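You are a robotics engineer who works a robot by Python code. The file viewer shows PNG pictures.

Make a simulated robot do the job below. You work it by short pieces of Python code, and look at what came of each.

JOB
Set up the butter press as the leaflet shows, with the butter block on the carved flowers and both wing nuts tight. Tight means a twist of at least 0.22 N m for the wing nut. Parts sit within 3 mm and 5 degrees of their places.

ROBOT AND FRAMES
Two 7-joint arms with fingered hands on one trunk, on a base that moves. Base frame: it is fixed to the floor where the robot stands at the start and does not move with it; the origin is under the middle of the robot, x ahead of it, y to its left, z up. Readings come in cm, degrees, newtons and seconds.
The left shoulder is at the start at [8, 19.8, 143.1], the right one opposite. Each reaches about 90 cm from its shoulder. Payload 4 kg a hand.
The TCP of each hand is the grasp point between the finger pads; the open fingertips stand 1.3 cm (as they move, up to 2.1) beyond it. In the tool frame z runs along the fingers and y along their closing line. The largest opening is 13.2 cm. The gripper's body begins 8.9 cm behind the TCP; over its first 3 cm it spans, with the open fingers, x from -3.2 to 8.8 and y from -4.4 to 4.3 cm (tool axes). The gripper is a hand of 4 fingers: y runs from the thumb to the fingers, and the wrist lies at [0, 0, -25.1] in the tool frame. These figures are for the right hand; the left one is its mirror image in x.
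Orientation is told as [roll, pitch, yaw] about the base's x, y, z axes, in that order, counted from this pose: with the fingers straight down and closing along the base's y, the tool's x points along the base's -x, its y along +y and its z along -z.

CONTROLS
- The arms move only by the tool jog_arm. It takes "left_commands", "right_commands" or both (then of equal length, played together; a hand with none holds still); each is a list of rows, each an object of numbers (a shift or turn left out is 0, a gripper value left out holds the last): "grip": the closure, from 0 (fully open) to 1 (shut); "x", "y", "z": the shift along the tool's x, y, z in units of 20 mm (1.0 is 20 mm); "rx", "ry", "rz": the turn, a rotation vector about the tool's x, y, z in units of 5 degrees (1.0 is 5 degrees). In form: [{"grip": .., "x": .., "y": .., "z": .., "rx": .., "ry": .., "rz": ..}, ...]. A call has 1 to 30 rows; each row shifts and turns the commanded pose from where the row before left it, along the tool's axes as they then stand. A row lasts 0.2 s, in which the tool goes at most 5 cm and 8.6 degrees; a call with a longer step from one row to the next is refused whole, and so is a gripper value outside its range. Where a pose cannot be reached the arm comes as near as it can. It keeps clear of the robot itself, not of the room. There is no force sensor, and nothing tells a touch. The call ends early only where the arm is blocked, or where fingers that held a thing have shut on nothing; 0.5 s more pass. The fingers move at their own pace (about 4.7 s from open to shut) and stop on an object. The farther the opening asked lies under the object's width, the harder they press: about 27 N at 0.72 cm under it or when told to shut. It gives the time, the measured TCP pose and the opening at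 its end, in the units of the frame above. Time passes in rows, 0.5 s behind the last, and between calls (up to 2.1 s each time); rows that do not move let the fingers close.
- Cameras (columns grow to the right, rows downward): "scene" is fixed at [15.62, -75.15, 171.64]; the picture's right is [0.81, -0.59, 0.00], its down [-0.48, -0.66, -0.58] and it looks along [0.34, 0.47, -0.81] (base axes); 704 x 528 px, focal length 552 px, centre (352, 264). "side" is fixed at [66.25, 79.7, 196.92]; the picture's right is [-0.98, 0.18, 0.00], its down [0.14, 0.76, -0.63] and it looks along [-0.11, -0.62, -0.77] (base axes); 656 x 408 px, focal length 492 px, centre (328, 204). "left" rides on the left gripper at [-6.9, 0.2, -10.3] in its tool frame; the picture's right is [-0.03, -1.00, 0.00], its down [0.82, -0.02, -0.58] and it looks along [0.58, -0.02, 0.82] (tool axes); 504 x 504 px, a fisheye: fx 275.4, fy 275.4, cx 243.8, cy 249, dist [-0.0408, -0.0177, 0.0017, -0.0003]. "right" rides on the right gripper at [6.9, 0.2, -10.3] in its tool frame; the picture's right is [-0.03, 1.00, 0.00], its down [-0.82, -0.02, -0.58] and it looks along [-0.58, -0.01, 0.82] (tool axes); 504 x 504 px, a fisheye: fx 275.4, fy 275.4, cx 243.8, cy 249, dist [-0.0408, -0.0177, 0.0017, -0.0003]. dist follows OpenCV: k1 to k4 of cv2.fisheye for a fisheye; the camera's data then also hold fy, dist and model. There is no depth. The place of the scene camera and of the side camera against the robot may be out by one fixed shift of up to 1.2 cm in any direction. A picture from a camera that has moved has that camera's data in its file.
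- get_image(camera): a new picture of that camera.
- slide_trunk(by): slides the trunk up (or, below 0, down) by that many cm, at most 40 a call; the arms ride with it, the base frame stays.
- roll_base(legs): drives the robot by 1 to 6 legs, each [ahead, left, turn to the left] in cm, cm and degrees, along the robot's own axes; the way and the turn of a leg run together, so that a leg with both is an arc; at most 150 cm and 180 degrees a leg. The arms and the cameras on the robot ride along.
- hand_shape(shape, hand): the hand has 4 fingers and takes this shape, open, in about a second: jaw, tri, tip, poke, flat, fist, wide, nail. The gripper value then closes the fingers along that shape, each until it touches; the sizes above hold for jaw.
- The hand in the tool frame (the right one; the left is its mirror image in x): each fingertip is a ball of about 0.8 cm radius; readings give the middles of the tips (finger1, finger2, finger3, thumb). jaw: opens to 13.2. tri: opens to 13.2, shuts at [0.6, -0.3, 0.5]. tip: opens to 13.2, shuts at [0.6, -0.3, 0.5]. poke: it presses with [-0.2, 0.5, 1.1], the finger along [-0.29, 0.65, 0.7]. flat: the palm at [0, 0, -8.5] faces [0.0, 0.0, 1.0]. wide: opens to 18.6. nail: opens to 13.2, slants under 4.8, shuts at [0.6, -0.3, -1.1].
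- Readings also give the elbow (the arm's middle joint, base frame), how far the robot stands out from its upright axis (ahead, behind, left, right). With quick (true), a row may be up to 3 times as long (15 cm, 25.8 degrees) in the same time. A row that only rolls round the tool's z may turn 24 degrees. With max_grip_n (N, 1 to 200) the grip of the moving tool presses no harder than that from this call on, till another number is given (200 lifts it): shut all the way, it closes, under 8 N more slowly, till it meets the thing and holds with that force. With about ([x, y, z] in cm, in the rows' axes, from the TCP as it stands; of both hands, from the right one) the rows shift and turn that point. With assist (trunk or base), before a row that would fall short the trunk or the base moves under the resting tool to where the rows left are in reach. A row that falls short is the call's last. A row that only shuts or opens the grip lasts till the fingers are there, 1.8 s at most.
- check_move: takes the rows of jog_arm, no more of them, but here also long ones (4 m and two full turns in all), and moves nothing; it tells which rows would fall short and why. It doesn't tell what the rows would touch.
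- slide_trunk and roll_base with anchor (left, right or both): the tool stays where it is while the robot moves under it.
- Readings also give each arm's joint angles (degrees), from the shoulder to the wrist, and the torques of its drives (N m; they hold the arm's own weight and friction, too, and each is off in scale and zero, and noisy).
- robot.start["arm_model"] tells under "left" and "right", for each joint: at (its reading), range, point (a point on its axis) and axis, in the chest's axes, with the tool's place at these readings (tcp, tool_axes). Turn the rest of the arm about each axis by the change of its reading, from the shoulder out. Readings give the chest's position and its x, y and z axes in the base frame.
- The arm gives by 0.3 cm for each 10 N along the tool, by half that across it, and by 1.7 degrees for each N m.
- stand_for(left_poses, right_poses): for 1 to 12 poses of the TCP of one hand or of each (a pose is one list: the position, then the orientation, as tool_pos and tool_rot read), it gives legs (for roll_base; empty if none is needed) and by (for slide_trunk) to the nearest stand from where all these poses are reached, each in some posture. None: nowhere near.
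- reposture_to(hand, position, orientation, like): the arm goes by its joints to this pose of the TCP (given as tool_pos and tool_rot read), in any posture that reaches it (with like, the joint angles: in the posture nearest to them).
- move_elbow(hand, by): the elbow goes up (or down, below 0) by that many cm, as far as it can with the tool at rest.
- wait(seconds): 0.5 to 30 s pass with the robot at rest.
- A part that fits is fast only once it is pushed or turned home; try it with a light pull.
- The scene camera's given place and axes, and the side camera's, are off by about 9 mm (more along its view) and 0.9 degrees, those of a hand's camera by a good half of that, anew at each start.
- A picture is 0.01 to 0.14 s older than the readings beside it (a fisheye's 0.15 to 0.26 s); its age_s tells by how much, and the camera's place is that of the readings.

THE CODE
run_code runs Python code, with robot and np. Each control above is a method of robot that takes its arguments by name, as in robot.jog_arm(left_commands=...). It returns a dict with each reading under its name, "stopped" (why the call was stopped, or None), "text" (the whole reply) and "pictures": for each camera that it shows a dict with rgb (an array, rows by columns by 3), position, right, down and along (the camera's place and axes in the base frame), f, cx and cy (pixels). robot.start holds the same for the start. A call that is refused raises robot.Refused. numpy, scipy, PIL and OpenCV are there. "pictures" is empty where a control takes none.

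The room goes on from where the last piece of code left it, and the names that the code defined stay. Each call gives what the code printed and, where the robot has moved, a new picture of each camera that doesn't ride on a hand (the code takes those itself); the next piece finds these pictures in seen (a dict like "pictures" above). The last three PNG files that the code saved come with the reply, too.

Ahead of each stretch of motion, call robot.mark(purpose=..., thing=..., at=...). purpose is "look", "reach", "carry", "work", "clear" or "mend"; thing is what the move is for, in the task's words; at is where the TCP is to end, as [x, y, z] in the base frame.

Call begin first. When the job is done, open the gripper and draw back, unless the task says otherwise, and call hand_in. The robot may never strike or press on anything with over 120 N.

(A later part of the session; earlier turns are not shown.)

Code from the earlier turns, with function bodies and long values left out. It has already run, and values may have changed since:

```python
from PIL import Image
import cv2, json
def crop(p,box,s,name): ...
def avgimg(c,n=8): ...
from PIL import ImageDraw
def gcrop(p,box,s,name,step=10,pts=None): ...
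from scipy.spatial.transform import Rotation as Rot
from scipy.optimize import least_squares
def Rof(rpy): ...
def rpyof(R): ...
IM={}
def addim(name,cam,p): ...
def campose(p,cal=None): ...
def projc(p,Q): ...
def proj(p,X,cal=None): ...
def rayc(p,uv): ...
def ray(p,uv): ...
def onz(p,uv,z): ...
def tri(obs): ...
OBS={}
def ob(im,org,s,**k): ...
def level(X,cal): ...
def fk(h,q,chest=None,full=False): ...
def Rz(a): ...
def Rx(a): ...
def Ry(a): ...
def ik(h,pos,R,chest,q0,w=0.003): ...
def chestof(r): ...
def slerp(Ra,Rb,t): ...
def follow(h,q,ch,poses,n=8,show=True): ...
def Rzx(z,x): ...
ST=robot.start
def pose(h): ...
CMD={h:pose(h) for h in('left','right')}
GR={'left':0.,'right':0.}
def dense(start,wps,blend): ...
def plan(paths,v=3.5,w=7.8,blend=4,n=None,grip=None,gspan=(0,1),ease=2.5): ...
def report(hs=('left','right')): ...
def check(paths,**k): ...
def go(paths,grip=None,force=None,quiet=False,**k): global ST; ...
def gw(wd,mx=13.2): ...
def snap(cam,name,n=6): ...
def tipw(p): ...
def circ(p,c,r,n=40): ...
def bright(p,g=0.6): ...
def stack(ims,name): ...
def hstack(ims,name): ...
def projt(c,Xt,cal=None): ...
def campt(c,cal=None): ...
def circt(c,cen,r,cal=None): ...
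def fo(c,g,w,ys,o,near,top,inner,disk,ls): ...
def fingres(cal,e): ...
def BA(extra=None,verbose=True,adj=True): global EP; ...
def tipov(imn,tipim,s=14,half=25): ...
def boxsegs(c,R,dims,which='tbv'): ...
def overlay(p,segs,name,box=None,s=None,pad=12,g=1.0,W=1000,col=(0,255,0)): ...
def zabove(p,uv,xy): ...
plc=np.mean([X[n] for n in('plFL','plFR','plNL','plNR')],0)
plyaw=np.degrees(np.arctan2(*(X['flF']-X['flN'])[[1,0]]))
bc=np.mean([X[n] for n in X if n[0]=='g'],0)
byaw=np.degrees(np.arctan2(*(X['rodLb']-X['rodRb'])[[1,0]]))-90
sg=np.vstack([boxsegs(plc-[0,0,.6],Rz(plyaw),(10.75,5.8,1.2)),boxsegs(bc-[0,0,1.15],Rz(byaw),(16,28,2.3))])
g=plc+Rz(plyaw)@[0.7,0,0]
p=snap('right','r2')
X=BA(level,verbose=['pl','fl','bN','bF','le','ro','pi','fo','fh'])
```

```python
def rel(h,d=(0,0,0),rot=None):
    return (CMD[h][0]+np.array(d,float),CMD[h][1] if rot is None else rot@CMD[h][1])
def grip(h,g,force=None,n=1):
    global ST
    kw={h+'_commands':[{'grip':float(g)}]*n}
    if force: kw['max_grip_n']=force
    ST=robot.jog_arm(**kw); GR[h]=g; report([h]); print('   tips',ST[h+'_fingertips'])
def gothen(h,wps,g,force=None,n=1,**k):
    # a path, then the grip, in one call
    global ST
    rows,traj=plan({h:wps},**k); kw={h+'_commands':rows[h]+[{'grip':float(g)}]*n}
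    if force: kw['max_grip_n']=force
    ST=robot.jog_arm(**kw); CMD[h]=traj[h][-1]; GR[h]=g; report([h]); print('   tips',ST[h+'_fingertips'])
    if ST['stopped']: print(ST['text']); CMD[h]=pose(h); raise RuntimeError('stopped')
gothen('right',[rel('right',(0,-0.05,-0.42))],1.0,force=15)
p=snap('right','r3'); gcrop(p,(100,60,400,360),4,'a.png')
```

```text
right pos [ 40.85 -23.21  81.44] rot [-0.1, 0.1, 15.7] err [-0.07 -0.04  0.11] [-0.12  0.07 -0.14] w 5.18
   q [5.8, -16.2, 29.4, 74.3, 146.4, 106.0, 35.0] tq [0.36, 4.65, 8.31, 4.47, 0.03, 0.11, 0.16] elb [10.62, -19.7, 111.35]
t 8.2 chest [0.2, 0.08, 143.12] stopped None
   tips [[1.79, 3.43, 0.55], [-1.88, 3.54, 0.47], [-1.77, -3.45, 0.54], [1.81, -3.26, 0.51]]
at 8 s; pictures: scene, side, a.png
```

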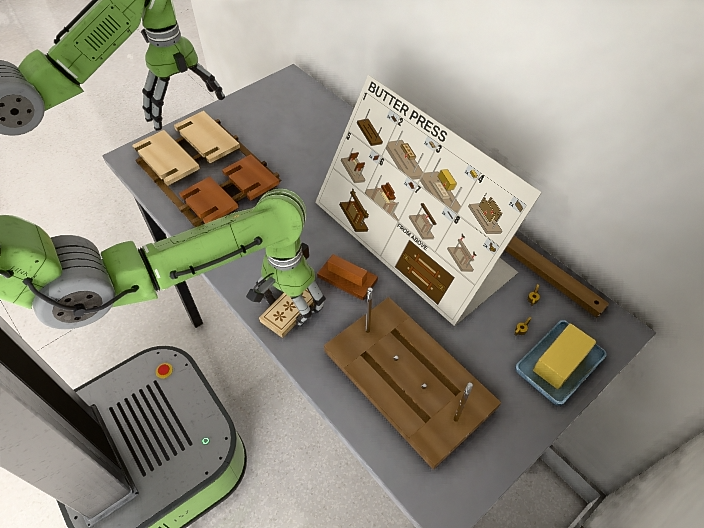

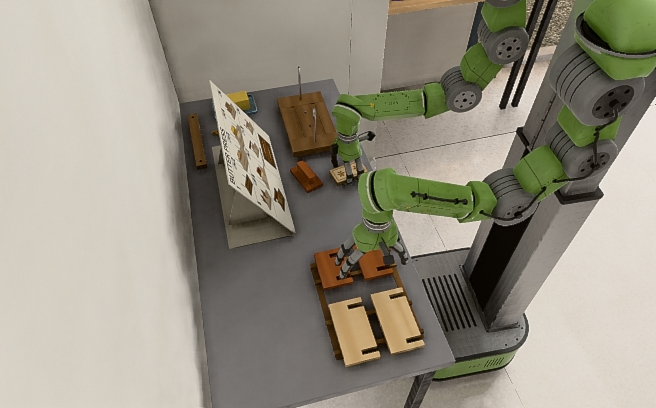

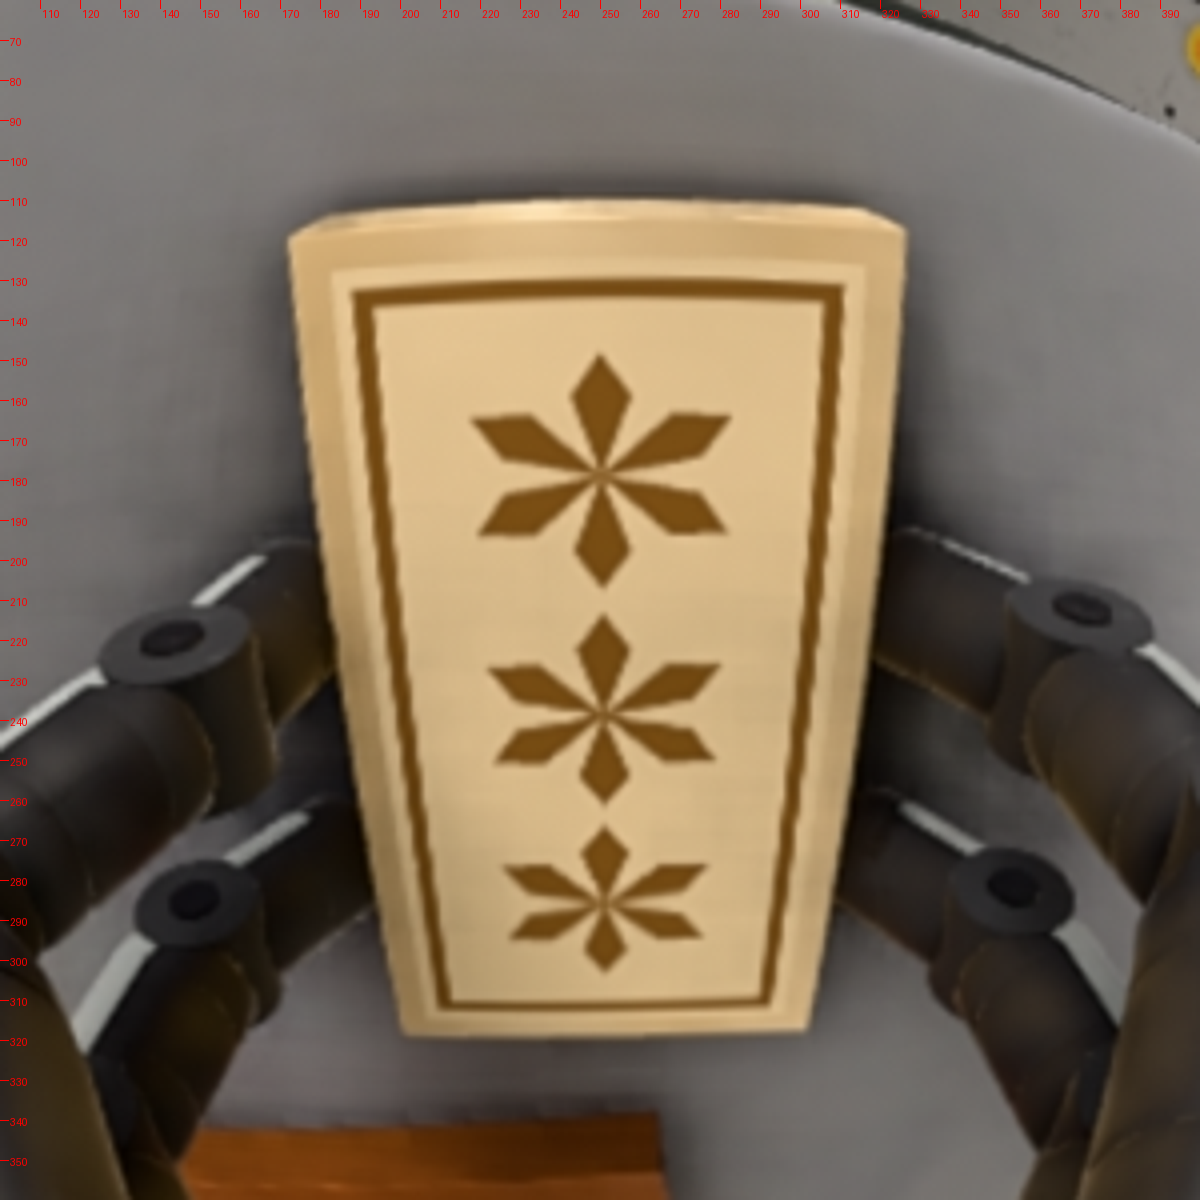

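```python
bc=np.mean([X[n] for n in X if n[0]=='g'],0); byaw=np.degrees(np.arctan2(*(X['rodLb']-X['rodRb'])[[1,0]]))-90; print(bc,byaw)
def B(x,y,z): return bc+Rz(byaw)@np.array([x,y,z],float)
def ok(paths,**k):
    k.pop('force',None)
    rows,traj=plan(paths,**k)
    r=robot.check_move(**{h+'_commands':rows[h][:30] for h in rows})
    good='fall short' not in r['text']
    if not good: print(r['text'])
    return good
def cgo(paths,**k):
    if not ok(paths,**k): raise RuntimeError('not in reach')
    go(paths,**k)
tgt=B(0,0.7,6.0)
robot.mark(purpose='carry',thing='carved flower plate',at=list(tgt))
cgo({'right':[([40.9,-23.2,88],Rof([0,0,16])),([41,-32,102],Rof([0,0,45])),(B(-1,0.7,19),Rof([0,0,byaw+88])),(tgt,Rof([0,0,byaw+90]))],'left':[([40,42,99],Rof([0,0,140])),([30.6,55.6,98],Rof([0,0,184]))]},blend=6,v=3)
p=snap('right','r4'); gcrop(p,(0,0,504,400),3,'a.png')
```

```text
[ 49.17 -48.12  83.25] 3.932414378747083
20 rows
right pos [ 49.   -47.28  89.44] rot [-0.1, 0.3, 93.9] err [-0.13  0.14  0.19] [-0.29 -0.12 -0.03] w 5.18
   q [33.9, 12.1, 38.3, 38.1, 145.8, 107.1, -71.8] tq [0.78, 13.98, 13.01, 5.58, 0.12, -0.06, 0.24] elb [23.77, -30.04, 119.06]
left pos [30.44 55.62 97.84] rot [0.1, 0.1, -175.9] err [-0.16  0.02 -0.16] [-0.09 -0.11  0.1 ] w 13.19
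   q [58.4, 0.7, 33.7, 78.1, 120.4, 147.5, -24.0] tq [-0.28, 11.18, 11.07, 7.16, -0.13, 0.09, -0.06] elb [14.66, 30.46, 114.56]
t 12.7 chest [0.21, -0.08, 143.28] stopped None
at 13 s; pictures: scene, side, a.png
```

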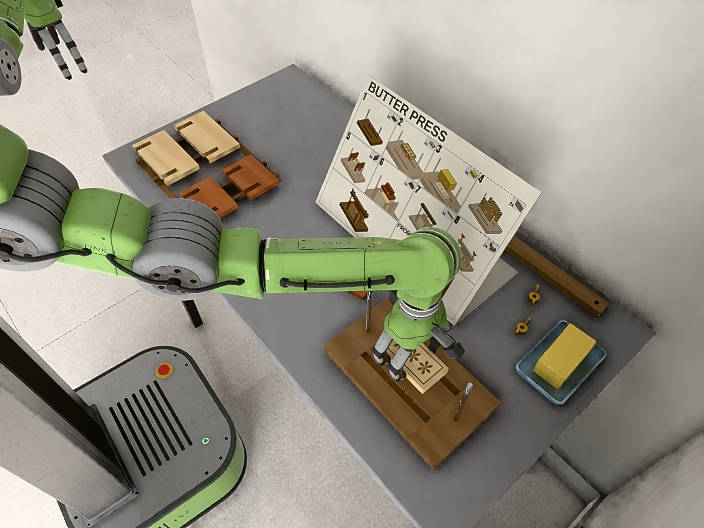

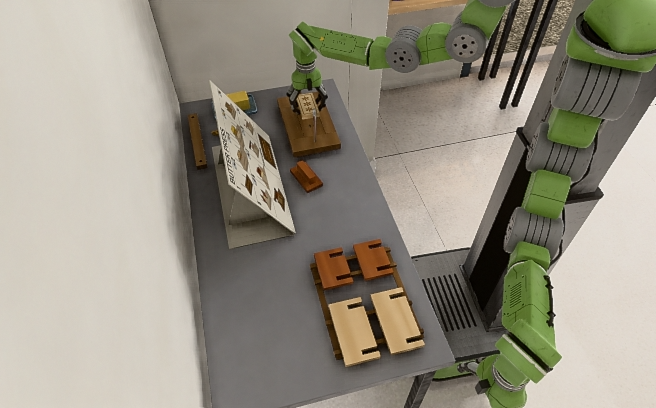

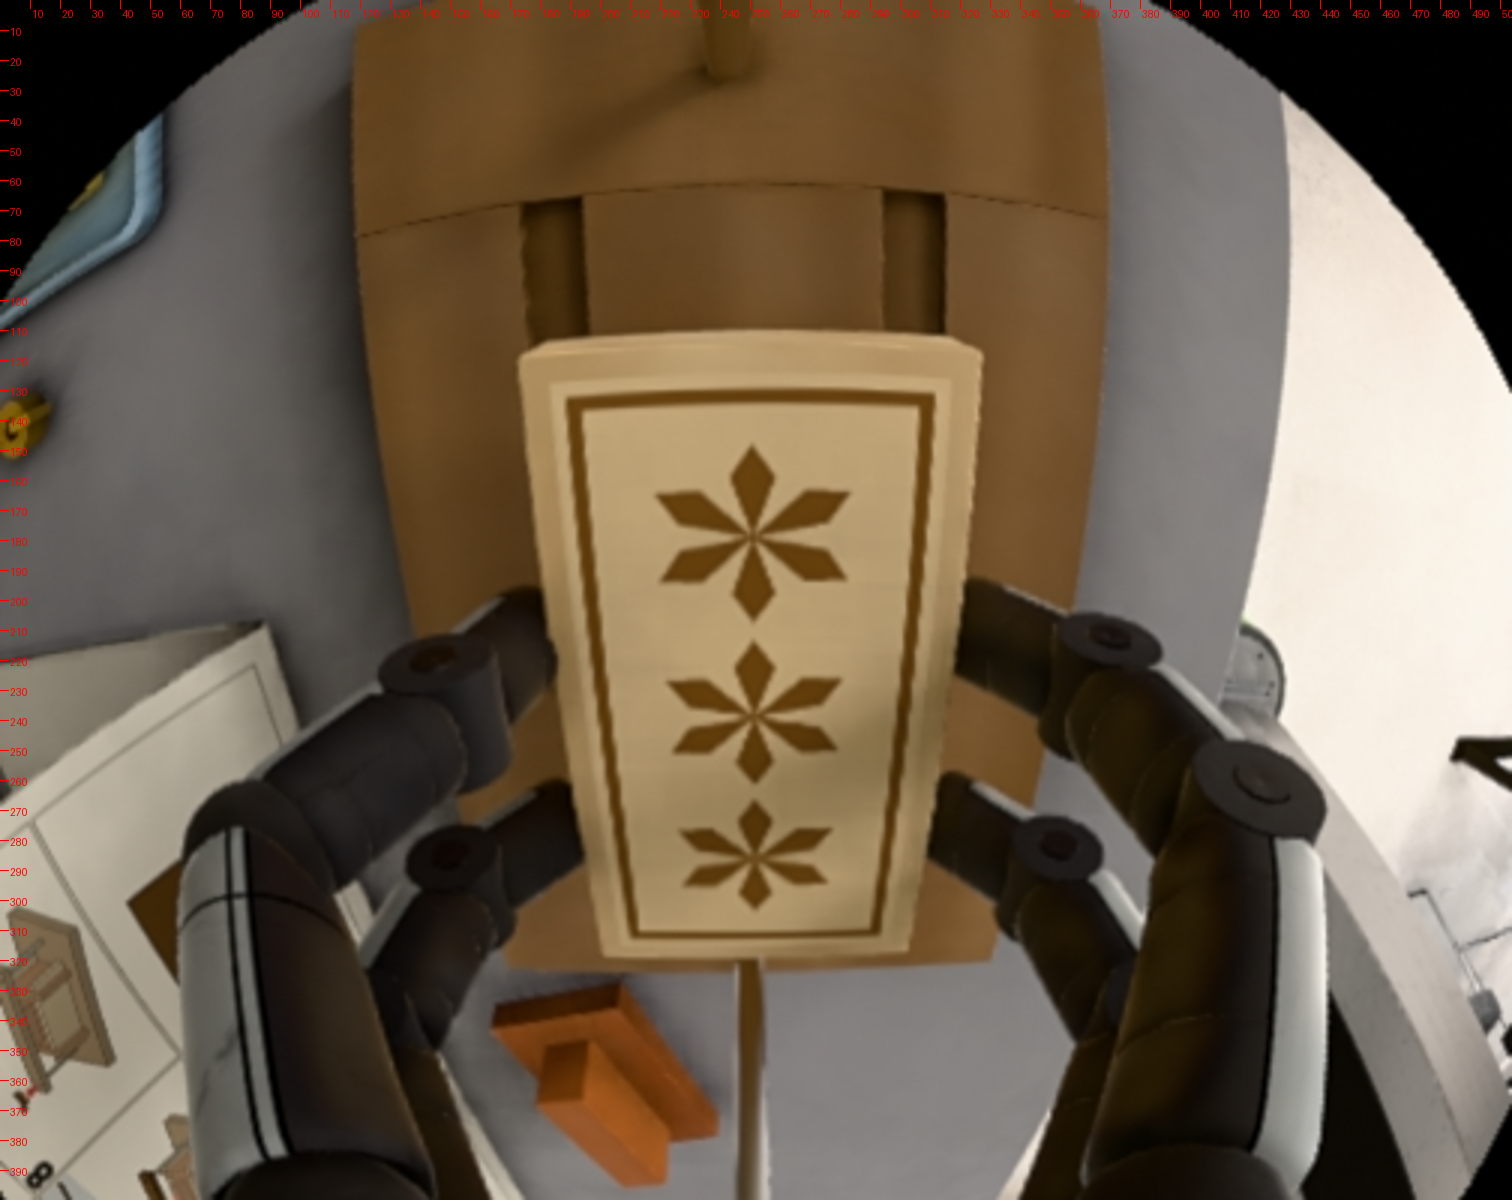

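```python
ob('r4',(0,0),3,gFRf=(521,203.5),gFRn=(583,195),gNRf=(882,188),gNRn=(946,193),bNL=(992,960),bFL=(508,967),rodRb=(727,63),leafR=(265,621),fhFR=(537,1103),fhNR=(583,1096),fhNL=(666,1183),fhFL=(626,1188),foNL=(718,1134),foFR=(492,1031),foNR=(617,1008),foNRb=(621,982))
for n in IM: IM[n]['loose']=1.8
X=BA(level,verbose=['pl','fl','bN','bF','le','ro','pi','fo','fh','gF','gN'])
from scipy.ndimage import map_coordinates, gaussian_filter
def edgepts(p,segs,rng,step=4,thr=4,mask=None):
    if 'fl' not in p: p['fl']=gaussian_filter(p['rgb'].astype(float),(.6,.6,0))
    I=p['fl']; H_,W_=I.shape[:2]; out=[]
    for k,(a,b) in enumerate(segs):
        L=np.linalg.norm(np.diff(proj(p,np.linspace(a,b,8)),axis=0),axis=1).sum(); n=max(2,int(L/step))
        m=min(.3,2.5/max(L,1)); ts=np.linspace(m,1-m,n); Pp=a+np.outer(ts,b-a); uv=proj(p,Pp); tg=proj(p,Pp+(b-a)*1e-3)-uv
        tg/=np.linalg.norm(tg,axis=1)[:,None]; nm=np.c_[-tg[:,1],tg[:,0]]; s=np.arange(-rng-.5,rng+.51,.25)
        for t,u,nn,tt in zip(ts,uv,nm,tg):
            if not(3<u[0]<W_-3 and 3<u[1]<H_-3): continue
            if p.get('model')=='fisheye' and np.hypot(u[0]-244,u[1]-249)>280: continue
            if mask is not None and mask(u,k): continue
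            pr=0
            for o in(-1,0,1):
                q=u+np.outer(s,nn)+o*tt; pr=pr+np.stack([map_coordinates(I[:,:,c],[q[:,1]-.5,q[:,0]-.5],order=1,mode='nearest') for c in range(3)],1)/3
            g=np.linalg.norm(pr[4:]-pr[:-4],axis=1); i=g.argmax()
            if g[i]<thr or i==0 or i==len(g)-1: continue
            lo,hi=max(0,i-5),min(len(g),i+6); w=np.clip(g[lo:hi]-.6*g[i],0,None); sp=(s[2:-2][lo:hi]*w).sum()/w.sum()
            out.append((k,t,u+sp*nn,nn))
    return out
def efit(ims,model,x0,sig,rngs=(4,2.5,1.5),masks=None,pts=None,show=None,thr=4,**kw):
    # model(x,imname)->segs ; pts(x)->extra residuals in px
    x0=np.array(x0,float);x=x0.copy(); sig=np.array(sig,float)
    for rng in rngs:
        E={n:edgepts(IM[n],np.array(model(x,n)),rng,mask=(masks or {}).get(n),thr=thr) for n in ims}
        A={n:(np.array([e[0] for e in E[n]]),np.array([e[1] for e in E[n]]),np.array([e[2] for e in E[n]]),np.array([e[3] for e in E[n]])) for n in ims if E[n]}
        def f(x):
            r=[(x-x0)/sig*.3]
            for n,(k,t,u,nn) in A.items():
                S=np.array(model(x,n)); Pp=S[k,0]+t[:,None]*(S[k,1]-S[k,0]); r.append(((proj(IM[n],Pp)-u)*nn).sum(1))
            if pts: r.append(pts(x))
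            return np.concatenate(r)
        s=least_squares(f,x,loss='cauchy',f_scale=.6); x=s.x
    print('fit',x.round(3).tolist(),'n',{n:len(E[n]) for n in ims},'medres',np.median(np.abs(s.fun)).round(2),'sd',(.5*np.sqrt(np.diag(np.linalg.pinv(s.jac.T@s.jac)))).round(2))
    if show:
        n=ims[0]; p=IM[n]; S=np.array(model(x,n)); L=np.vstack([proj(p,np.linspace(a,b,14)) for a,b in S]); H_,W_=p['rgb'].shape[:2]
        box=kw.pop('box',(max(0,int(L[:,0].min())-12),max(0,int(L[:,1].min())-12),min(W_,int(L[:,0].max())+12),min(H_,int(L[:,1].max())+12)))
        sc=max(2,int(1000/max(box[2]-box[0],box[3]-box[1])))
        im=overlay(p,S,None,box=box,s=sc,**kw); d=ImageDraw.Draw(im)
        for e in E[n]:
            a=(e[2]-box[:2])*sc; d.ellipse([a[0]-1.5,a[1]-1.5,a[0]+1.5,a[1]+1.5],fill=(255,0,255))
        im.save(show)
    return x
def Rv(x): return Rot.from_euler('xyz',x,degrees=True).as_matrix()
def xf(S,x): return np.array(S,float)@Rv(x[3:6]).T+x[:3]
def poly(Pts,close=True):
    Pts=[np.array(a,float) for a in Pts]; return [(Pts[i],Pts[(i+1)%len(Pts)]) for i in range(len(Pts)-(0 if close else 1))]
def rect(x0,x1,y0,y1,z): return poly([(x0,y0,z),(x1,y0,z),(x1,y1,z),(x0,y1,z)])
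def polymask(*polys,s=1,org=(0,0)):
    M=np.zeros((528,704),np.uint8)
    for q in polys: cv2.fillPoly(M,[np.int32(np.array(q)/s+org)],1)
    return lambda u,k=None: M[int(u[1]),int(u[0])]>0
bc=np.mean([X[n] for n in X if n[0]=='g'],0); byaw=np.degrees(np.arctan2(*(X['rodLb']-X['rodRb'])[[1,0]]))-90; print(bc,byaw)
```

```text
scene [ 0.32 -0.6  -0.99  0.59  0.5   0.49] +- [0.21 0.29 0.3  0.13 0.11 0.09]
side [ 0.12  0.43  0.65 -0.37  0.15  0.24] +- [0.36 0.38 0.34 0.14 0.14 0.12]
left [-0.1   0.    0.92 -0.23 -0.44 -0.07] +- [0.04 0.17 0.24 0.14 0.14 0.07]
right [-0.18 -0.03 -0.8   0.13 -0.26 -0.15] +- [0.03 0.17 0.24 0.13 0.13 0.06]
EP [-0.12  0.79  0.78  0.91  6.88 -2.35  5.65 -2.19] res [  0.1  -0.1   2.2   0.4  -0.7  -0.6  -0.8   0.8   0.3   0.7   0.3   0.7  -1.7   0.3   0.7  -0.9   0.7   0.1   0.9  -0.4  -0.5  -0.2  -1.2   0.8   1.    0.8
  -0.7  -0.1  -0.3   0.7   0.4  -0.3   0.    1.2 -23.5  -2.    0.2   0.8   1.3   0.8   0.3  -0.6  -0.5   0.5  -0.3  -0.2  -0.5  -0.2   0.2  -0.3]
right0 [-0.01 -0.04 -0.01 -0.02  0.03 -0.07]
left0 [-0.04 -0.    0.05  0.05 -0.09  0.06]
r4 [-0.02 -0.01  0.01 -0.01 -0.04  0.04]
r1 [-0.11 -0.03  0.12  0.02 -0.04  0.07]
r2 [ 0.03  0.17 -0.12 -0.02 -0.13  0.01]
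l1 [-0.03 -0.01 -0.03 -0.03 -0.09 -0.05]
bFL [ 56.25 -33.53  83.29] {'scene0': 0.5, 'right0': 0.1, 'left0': 0.1, 'side0': 0.2, 'r4': 0.2}
bFLb [ 56.19 -33.35  81.25] {'left0': 0.1, 'side0': 0.2}
bFR [ 58.1  -61.49  83.29] {'scene0': 0.3, 'right0': 0.2, 'side0': 0.4}
bNL [ 40.24 -34.59  83.29] {'scene0': 0.8, 'right0': 0.2, 'r1': 0.1, 'r2': 0.3, 'r4': 0.4}
bNLb [ 40.23 -34.59  81.04] {'r1': 0.3, 'right0': 0.3, 'r2': 0.2}
bNR [ 42.15 -62.34  83.3 ] {'scene0': 0.6, 'right0': 0.6}
fhFL [ 53.05 -19.77  84.86] {'left0': 0.6, 'side0': 0.7, 'r1': 0.2, 'r2': 0.2, 'r4': 1.0}
fhFR [ 55.96 -27.15  84.93] {'scene0': 0.5, 'right0': 0.5, 'left0': 0.5, 'side0': 1.3, 'r1': 0.6, 'r4': 0.5}
fhNL [ 51.08 -20.51  84.91] {'scene0': 0.9, 'left0': 0.7, 'side0': 0.4, 'r1': 1.3, 'r4': 0.6}
fhNR [ 54.04 -27.94  84.84] {'scene0': 0.8, 'left0': 0.4, 'side0': 0.7, 'r1': 0.2, 'r4': 0.2}
flF [ 42.82 -22.56  82.12] {'right0': 0.2, 'left0': 0.2, 'r1': 0.1, 'l1': 0.4, 'r2': 0.1}
flM [ 40.13 -23.32  82.11] {'right0': 0.1, 'left0': 0.2, 'side0': 0.1, 'r1': 0.1, 'l1': 0.5, 'r2': 0.2}
flN [ 37.42 -24.09  82.11] {'right0': 0.1, 'left0': 0.1, 'side0': 0.1, 'r1': 0.3, 'l1': 0.2, 'r2': 0.2}
foFL [ 54.26 -17.77  81.88] {'left0': 0.3, 'side0': 0.7, 'r1': 0.1, 'r2': 0.2}
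foFR [ 58.17 -27.68  81.96] {'scene0': 1.2, 'left0': 0.3, 'side0': 0.4, 'r4': 0.4}
foNL [ 48.89 -19.87  82.01] {'scene0': 0.4, 'left0': 0.4, 'side0': 0.4, 'r1': 1.2, 'r2': 0.9, 'r4': 0.9}
foNLb [ 48.9  -19.91  80.57] {'r1': 0.2, 'r2': 0.1}
foNR [ 52.94 -29.85  81.95] {'scene0': 0.7, 'left0': 0.4, 'r4': 0.1}
gFLf [ 52.84 -39.67  83.3 ] {'scene0': 0.6, 'right0': 0.3, 'left0': 0.3}
gFLn [ 51.6  -39.74  83.3 ] {'scene0': 0.3, 'right0': 0.2, 'left0': 0.1}
gFRf [ 53.97 -55.96  83.29] {'scene0': 0.7, 'right0': 0.5, 'r4': 0.4}
gFRn [ 52.69 -56.04  83.29] {'scene0': 0.6, 'right0': 0.1, 'r4': 0.3}
gNLf [ 45.64 -40.09  83.29] {'scene0': 0.5, 'right0': 0.5, 'left0': 0.3, 'r1': 0.5}
gNLn [ 44.39 -40.19  83.29] {'scene0': 0.1, 'right0': 0.4, 'left0': 0.3, 'r1': 0.4}
gNRf [ 46.74 -56.43  83.28] {'scene0': 0.8, 'right0': 0.2, 'r4': 0.2}
gNRn [ 45.45 -56.52  83.3 ] {'scene0': 0.2, 'right0': 0.5, 'r4': 0.1}
leafL [59.96 -2.99 80.89] {'left0': 0.1, 'scene0': 0.2, 'side0': 1.1, 'r1': 0.0, 'l1': 0.5}
leafR [ 63.12 -45.1   81.  ] {'scene0': 0.5, 'right0': 1.4, 'side0': 0.4, 'l1': 0.5, 'r4': 0.3}
leafTL [ 75.17  -1.88 106.97] {'scene0': 0.3, 'side0': 0.3}
leafTR [ 78.2  -43.79 107.11] {'scene0': 0.1, 'side0': 0.1}
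pinL [ 48.93 -44.53  83.69] {'scene0': 0.4, 'right0': 0.5, 'left0': 0.2, 'r1': 0.3}
pinR [ 49.47 -51.54  83.67] {'scene0': 0.4, 'right0': 0.3, 'side0': 0.3}
plFL [ 44.5  -19.06  82.13] {'left0': 0.3, 'r1': 0.6, 'r2': 0.3}
plFR [ 46.1  -24.63  82.13] {'scene0': 0.1, 'right0': 0.7, 'left0': 0.2, 'side0': 0.7, 'r1': 0.5, 'r2': 0.1}
plNL [ 34.17 -21.97  82.13] {'left0': 0.1, 'side0': 0.8, 'r1': 0.2}
plNR [ 35.77 -27.59  82.13] {'right0': 0.7, 'left0': 0.4, 'side0': 0.1, 'r1': 0.1}
rodLb [ 48.45 -37.07  83.39] {'scene0': 0.4, 'right0': 0.2, 'left0': 0.2, 'r1': 0.1}
rodLt [ 48.47 -37.05  96.94] {'scene0': 0.8, 'right0': 0.3, 'r1': 0.1}
rodRb [ 49.94 -59.11  83.32] {'scene0': 0.2, 'right0': 0.5, 'side0': 0.3, 'r4': 0.3}
rodRt [ 49.92 -58.98  97.13] {'scene0': 0.0, 'side0': 0.1}
[ 49.16 -48.08  83.29] 3.8754225528062562
at 13 s; pictures: none, as the robot has not moved
```

```python
def plsegs(L,W,bl,bw): return rect(-L/2,L/2,-W/2,W/2,0)
FL=lambda d:np.array([[-d,0,0],[0,0,0],[d,0,0]])
def m(x,n):
    S=rect(-x[4]/2,x[4]/2,-x[5]/2,x[5]/2,0)
    if n in('r1','r2'): S=S[:3]+[(np.array([-x[4]/2,-x[5]/2,-x[7]]),np.array([-x[4]/2,x[5]/2,-x[7]]))]
    return xf(S,np.r_[x[:3],0,0,x[3]])
def pt(x): return np.concatenate([3*(proj(IM[n],xf(FL(x[6]),np.r_[x[:3],0,0,x[3]]))-np.array([OBS[k][n] for k in('flN','flM','flF')])).ravel() for n in('r1','r2','left0','right0','l1')])
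xp=efit(['r2','r1','left0','l1'],m,[40.13,-23.32,82.12,15.8,10.8,5.8,2.81,1.5],[.3,.3,.3,1,.3,.3,.1,.05],pts=pt,rngs=(3,2,1.5))
PL,PW,FD=xp[4:7]
def m(x,n):
    S=rect(-PL/2,PL/2,-PW/2,PW/2,0); S=S[:3]+[(np.array([-PL/2,-PW/2,-1.5]),np.array([-PL/2,PW/2,-1.5]))]
    return xf(S,x)
fl4=np.array([(753.5,537),(755,716),(756,858)])/3
cn=np.array([(518,360),(984,356)])/3
def pt(x): return np.r_[3*(proj(IM['r4'],xf(FL(FD),x))-fl4).ravel(),(proj(IM['r4'],xf([[-PL/2,-PW/2,0],[-PL/2,PW/2,0]],x))-cn).ravel()]
xh=efit(['r4'],m,[49.0,-48,90.1,0,0,93.9],[1,1,1,2,2,3],pts=pt,rngs=(5,3,2,1.5),show='a.png')
def basesegs(g0=3.0,g1=4.24,gl=8.2,W=8.0,L=13.95):
    return rect(g0,g1,-gl,gl,0)+rect(-g1,-g0,-gl,gl,0)+rect(-W,W,-L,L,0)
mk=polymask([(510,320),(995,320),(980,560),(1350,700),(1350,1200),(1040,1200),(1000,900),(930,900),(915,965),(590,965),(580,890),(490,960),(400,1200),(150,1200),(150,800),(380,620),(525,570)],s=3)
xb=efit(['r4'],lambda x,n:xf(basesegs(),x),np.r_[bc,0,0,byaw],[.3,.3,.2,.2,.2,1],masks={'r4':mk},show='b.png',box=(90,0,400,340))
print('plate in base frame',Rv(xb[3:]).T@(xh[:3]-xb[:3]),Rot.from_matrix(Rv(xb[3:]).T@Rv(xh[3:])).as_euler('xyz',degrees=True))
print('pins',[Rz(byaw).T@(X[k]-bc) for k in('pinL','pinR','rodLb','rodRb','rodLt','rodRt')])
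```

```text
fit [40.122, -23.323, 82.104, 15.873, 10.825, 5.814, 2.815, 1.862] n {'r2': 153, 'r1': 96, 'left0': 55, 'l1': 31} medres 0.12 sd [0.01 0.   0.01 0.04 0.02 0.01 0.01 0.15]
fit [48.999, -48.166, 90.164, -0.009, -0.218, 93.488] n {'r4': 156} medres 0.11 sd [0.   0.   0.01 0.25 0.1  0.04]
box (160, 98, 339, 331) s 4
fit [49.178, -48.045, 83.343, 0.284, -0.321, 3.802] n {'r4': 178} medres 0.11 sd [0.01 0.01 0.01 0.05 0.13 0.05]
box (90, 0, 400, 340) s 2
plate in base frame [-0.15 -0.08  6.82] [ 0.31  0.07 89.69]
pins [array([0.  , 3.56, 0.4 ]), array([ 0.07, -3.47,  0.37]), array([ 0.03, 11.03,  0.1 ]), array([  0.03, -11.06,   0.02]), array([ 0.06, 11.05, 13.64]), array([  0.02, -10.92,  13.83])]
at 13 s; pictures: a.png, b.png
```

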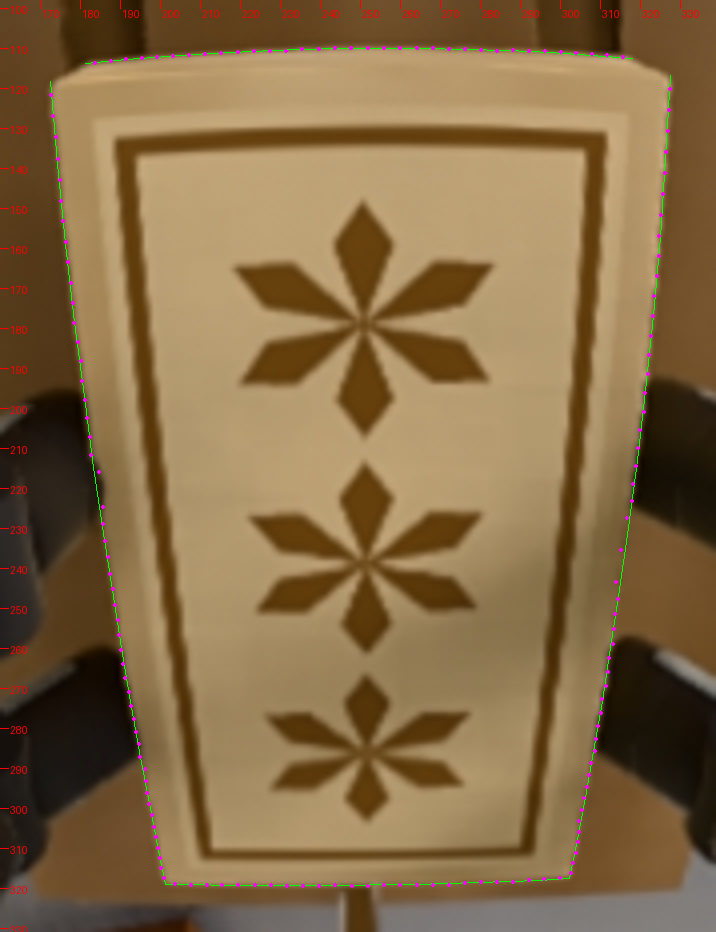

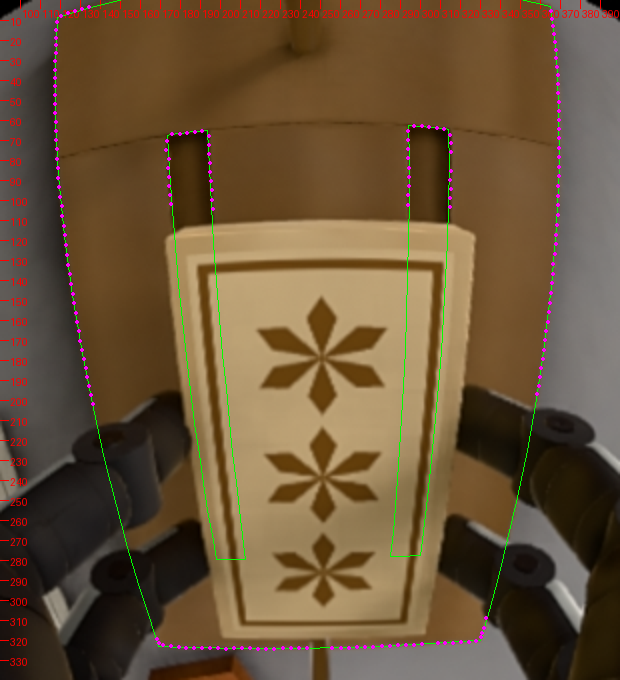

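```python
robot.mark(purpose='carry',thing='carved flower plate',at=list(B(0,.7,.8)))
go({'right':[rel('right',Rz(byaw)@[.15,.08,-4.25],Rz(.3))]},v=1.5)
def carry(x,pa,pb):
    # pose x of a held part seen in picture pa -> its pose in picture pb
    ta,Ra=campose(IM[pa]);tb,Rb=campose(IM[pb]); D=Rb@Ra.T
    return np.r_[tb+D@(x[:3]-ta),Rot.from_matrix(D@Rv(x[3:6])).as_euler('xyz',degrees=True)]
def inb(xh,xb): return Rv(xb[3:6]).T@(xh[:3]-xb[:3]),Rot.from_matrix(Rv(xb[3:6]).T@Rv(xh[3:6])).as_euler('xyz',degrees=True)
xh4=xh.copy()
def measplate(n):
    p=snap('right',n)
    xh=efit([n],m,carry(xh4,'r4',n),[.1,.1,.1,.3,.3,.5],rngs=(3,2,1.5))
    xb=efit([n],lambda x,n:xf(basesegs(),x),np.r_[bc,0,0,byaw],[.3,.3,.2,.2,.2,1],masks={n:mk},show='b.png',box=(0,0,504,400),rngs=(6,4,2,1.5))
    print('plate in base',*inb(xh,xb)); return xh,xb
xh,xb=measplate('r5')
```

```text
6 rows
right pos [ 49.43 -47.25  85.09] rot [0.1, 0.3, 94.3] err [0.16 0.08 0.09] [-0.31  0.08  0.07] w 5.18
   q [33.6, 18.1, 28.9, 34.2, 150.2, 97.3, -67.6] tq [0.52, 13.67, 12.85, 5.36, 0.03, 0.05, 0.21] elb [24.56, -30.89, 118.39]
t 14.1 chest [0.25, -0.11, 143.28] stopped None
fit [49.412, -48.161, 85.836, 0.066, -0.253, 94.159] n {'r5': 157} medres 0.09 sd [0.   0.   0.01 0.26 0.1  0.05]
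fit [49.3, -48.044, 83.224, 0.233, -0.176, 4.094] n {'r5': 217} medres 0.17 sd [0.01 0.01 0.01 0.03 0.1  0.04]
box (0, 0, 504, 400) s 2
plate in base [ 0.11 -0.11  2.61] [ 0.24 -0.02 90.06]
at 14 s; pictures: scene, side, b.png
```

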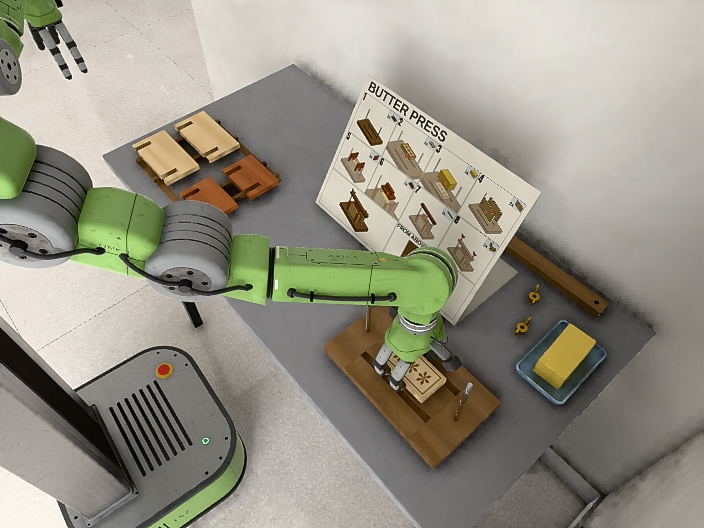

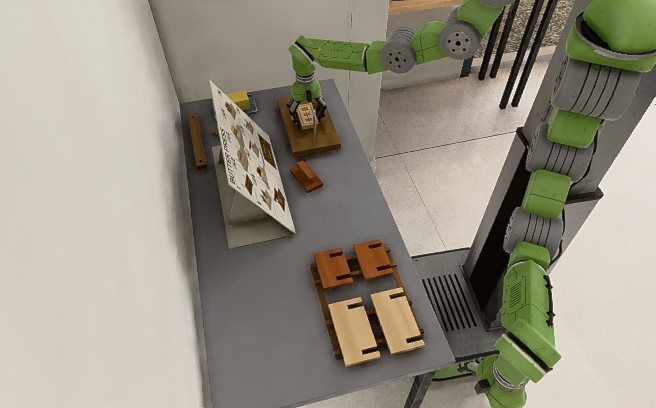

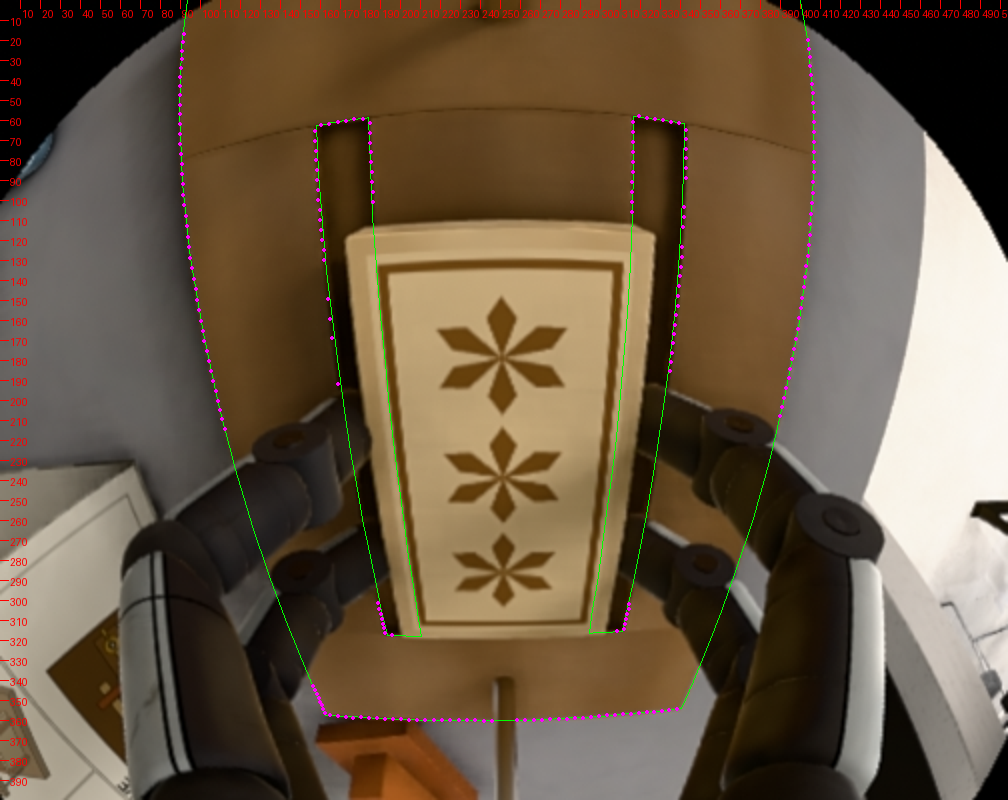

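```python
go({'right':[rel('right',Rz(byaw)@[-.09,.1,-.2]),rel('right',Rz(byaw)@[-.09,.1,-1.25])]},v=.4,blend=.1)
xh,xb=measplate('r6')
```

```text
6 rows
right pos [ 49.36 -47.15  84.07] rot [-0.1, 0.5, 94.3] err [0.19 0.09 0.32] [-0.49 -0.14  0.07] w 5.18
   q [33.6, 19.0, 27.0, 33.6, 151.2, 95.0, -66.5] tq [0.43, 11.56, 10.34, 3.91, 0.06, -0.45, 0.22] elb [24.71, -30.93, 118.39]
t 15.6 chest [0.14, 0.17, 143.23] stopped None
fit [49.173, -48.012, 85.004, -0.185, -0.17, 93.861] n {'r6': 158} medres 0.09 sd [0.   0.   0.01 0.26 0.1  0.04]
fit [49.142, -48.004, 83.411, 0.243, 0.062, 3.879] n {'r6': 237} medres 0.18 sd [0.01 0.01 0.   0.03 0.08 0.04]
box (0, 0, 504, 400) s 2
plate in base [ 0.03 -0.    1.59] [-0.25  0.07 89.98]
at 16 s; pictures: scene, side, b.png
```

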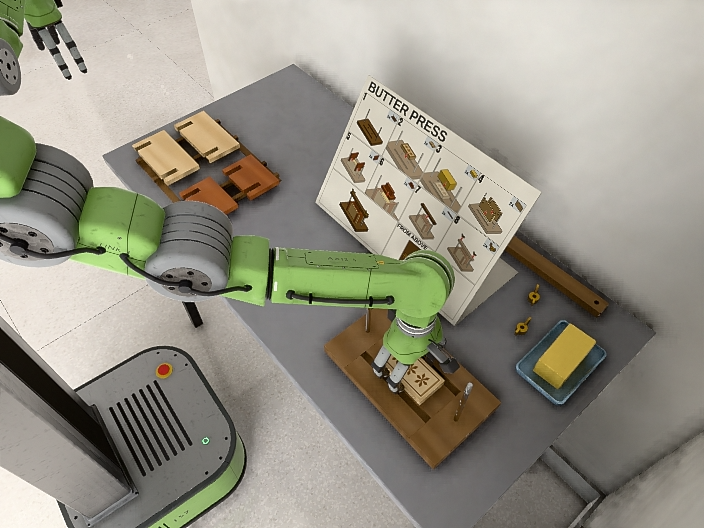

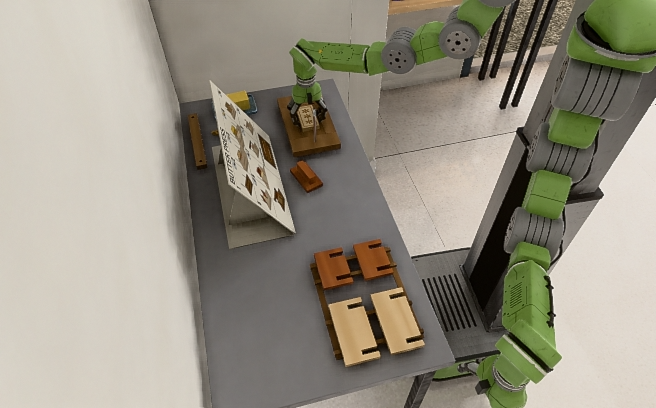

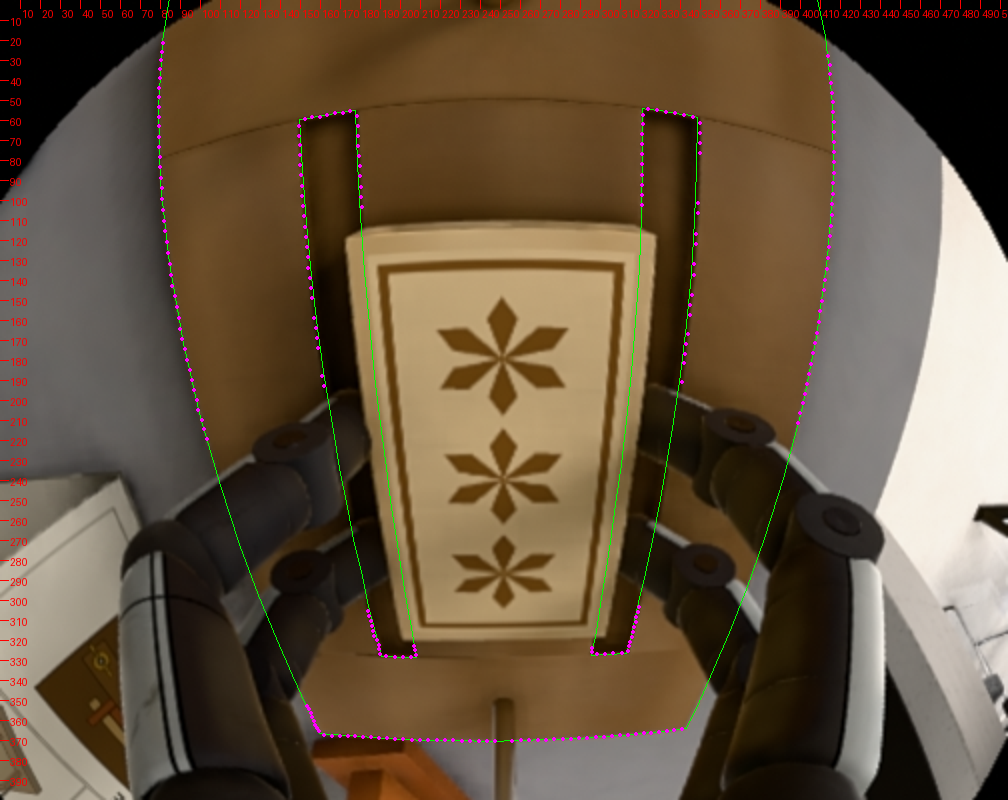

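```python
def opengo(h,g,paths,pre=1,**k):
    global ST
    if not ok(paths,**k): raise RuntimeError('not in reach')
    rows,traj=plan(paths,**k); n=len(list(rows.values())[0]); assert n+pre<=30,n
    kw={x+'_commands':([{'grip':float(g)}] if x==h else [{}])*pre+rows[x] for x in rows}
    if h not in rows: kw[h+'_commands']=[{'grip':float(g)}]*pre+[{}]*n
    ST=robot.jog_arm(**kw); GR[h]=g
    for x in rows: CMD[x]=traj[x][-1]
    report(list(paths))
    if ST['stopped']:
        print(ST['text'])
        for x in rows: CMD[x]=pose(x)
        raise RuntimeError('stopped')
robot.mark(purpose='clear',thing='carved flower plate',at=[59,-35,102])
opengo('right',gw(8.0),{'right':[(B(0,.8,18.5),Rof([0,0,94])),([59,-35,102],Rof([0,0,30]))]},blend=3)
snap('scene','s2');snap('side','d2')
def bus(x,n):
    L,W,H=x[4:7]; S=rect(-L/2,L/2,-W/2,W/2,0)+poly([(-L/2,W/2,-H),(-L/2,-W/2,-H)],False)+poly([(-L/2,W/2,-H),(-L/2,W/2,0)],False)
    return xf(S,np.r_[x[:3],0,0,x[3]])
buc=np.mean([X[k] for k in X if k[:2]=='bu'],0)
xbu=efit(['s2','right0'],bus,np.r_[buc,8,10.4,5.2,4.5],[.3,.3,.2,2,.3,.3,.5],rngs=(3,2,1.5),show='a.png')
overlay(IM['s2'],np.vstack([boxsegs(B(0,0,.8),Rz(byaw),(5.8,10.8,1.6))]),'b.png')
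```

```text
right pos [ 58.91 -34.91 102.11] rot [-0.1, 0.2, 30.1] err [-0.09  0.09  0.11] [-0.19  0.12  0.1 ] w 8.22
   q [16.6, 21.4, 39.9, 44.2, 130.5, 133.5, -6.2] tq [0.58, 14.49, 13.22, 5.47, 0.08, 0.11, 0.11] elb [29.49, -26.21, 122.7]
t 20.4 chest [0.37, 0.16, 143.27] stopped None
fit [73.556, -62.167, 85.256, 8.632, 10.47, 5.444, 4.007] n {'s2': 50, 'right0': 30} medres 0.13 sd [0.04 0.02 0.05 0.31 0.06 0.04 0.07]
box (520, 310, 609, 402) s 10
box (364, 326, 456, 417) s 10
at 20 s; pictures: scene, side, a.png, b.png
```

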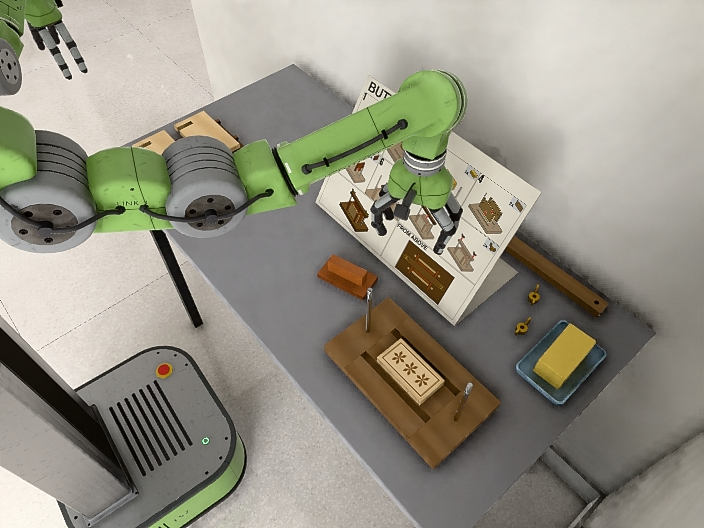

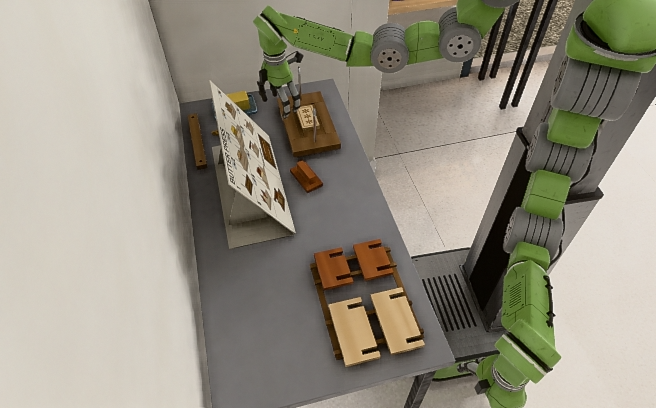

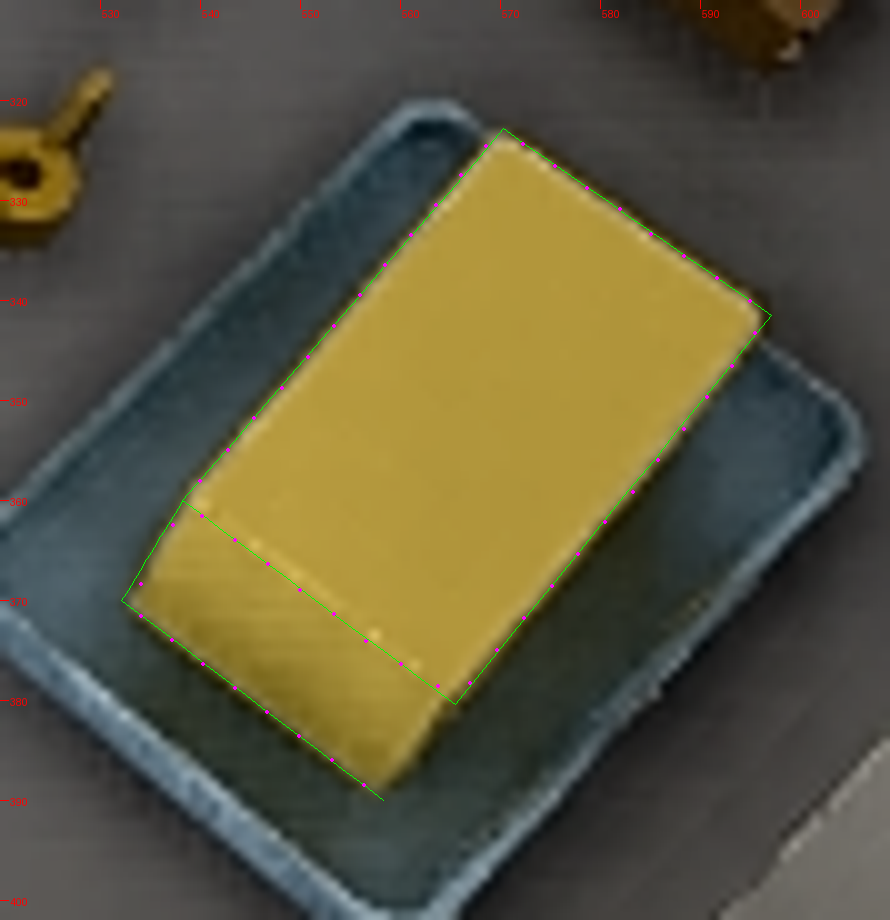

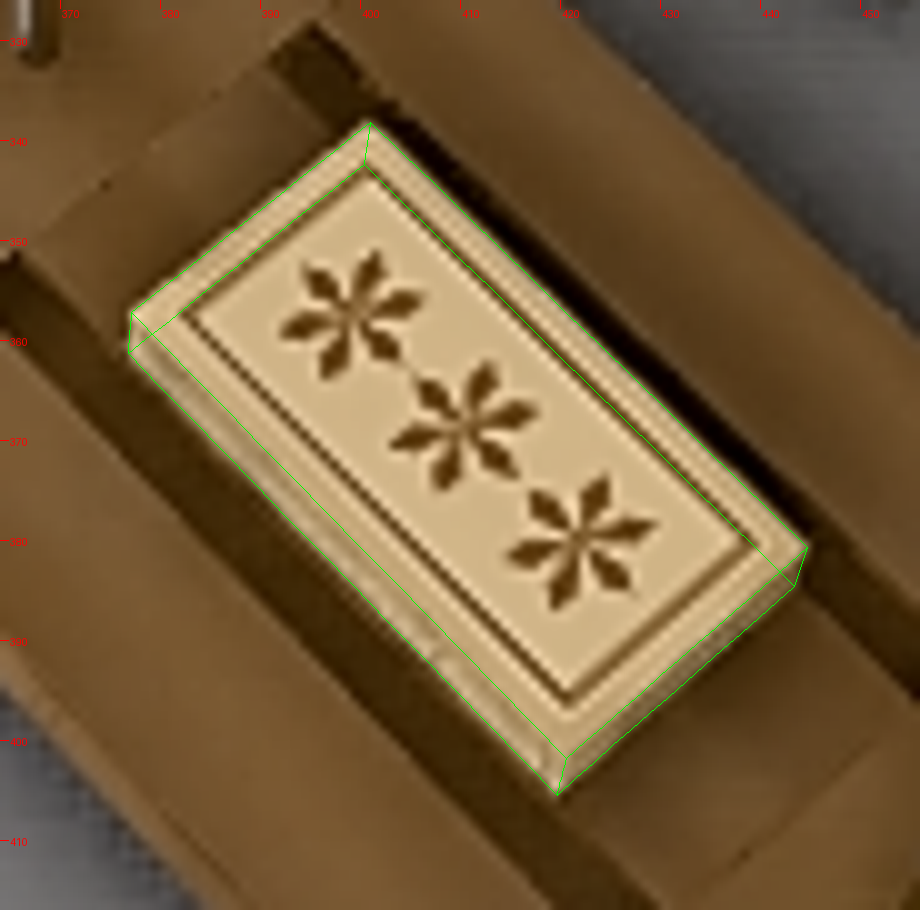

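```python
p=snap('right','r7',10); Image.fromarray(p['rgb']).rotate(180).resize((1512,1512),Image.BICUBIC).crop((100,150,1400,1300)).save('a.png')
robot.mark(purpose='reach',thing='butter block',at=[69,-63,102])
old={h:pose(h) for h in CMD}
ST=robot.roll_base(legs=[[10,-28,0]]); print(ST['text'])
for h in CMD: CMD[h]=pose(h)
p=snap('right','r8',10); overlay(p,np.vstack([xf(basesegs(),np.r_[bc,0,0,byaw]),bus(xbu,0)]),'b.png',box=(0,0,504,504),s=3)
```

```text
t: 22.3
left_tool_pos: [40.55, 27.09, 98.16]
left_tool_rot: [-0.2, 0.0, -175.8]
left_gripper_width: 13.19
left_shape: jaw
left_fingertips: [[-1.85, 7.42, 0.53], [1.76, 7.44, 0.49], [1.86, -7.38, 0.48], [-1.83, -7.42, 0.48]]
left_joint angles: [58.6, 0.9, 33.6, 78.0, 120.7, 147.3, -24.1]
left_joint torques: [1.06, 12.01, 11.18, 6.7, -0.03, 0.02, -0.13]
left_elbow: [24.38, 2.33, 114.69]
right_tool_pos: [69.15, -63.52, 101.82]
right_tool_rot: [0.1, -0.2, 30.0]
right_gripper_width: 8.22
right_shape: jaw
right_fingertips: [[1.7, 4.77, 0.51], [-1.82, 4.79, 0.49], [-1.83, -4.82, 0.55], [1.83, -4.86, 0.42]]
right_joint angles: [16.6, 20.6, 40.3, 45.0, 130.6, 133.6, -5.8]
right_joint torques: [-0.93, 14.94, 13.55, 5.73, 0.02, 0.24, 0.21]
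right_elbow: [39.54, -54.56, 122.62]
trunk travel left (down, up): [-84.2, -0.2]
robot x, y, heading: [9.89, -28.33, 0.1]
stands out: [65.1, 27.5, 63.9, 43.1]
chest position: [10.58, -28.88, 143.21]
chest axes: [[1.0, 0.0016, -0.0043], [-0.0015, 1.0, 0.005], [0.0043, -0.005, 1.0]]
box (0, 0, 504, 504) s 3
at 22 s; pictures: scene, side, a.png, b.png
```

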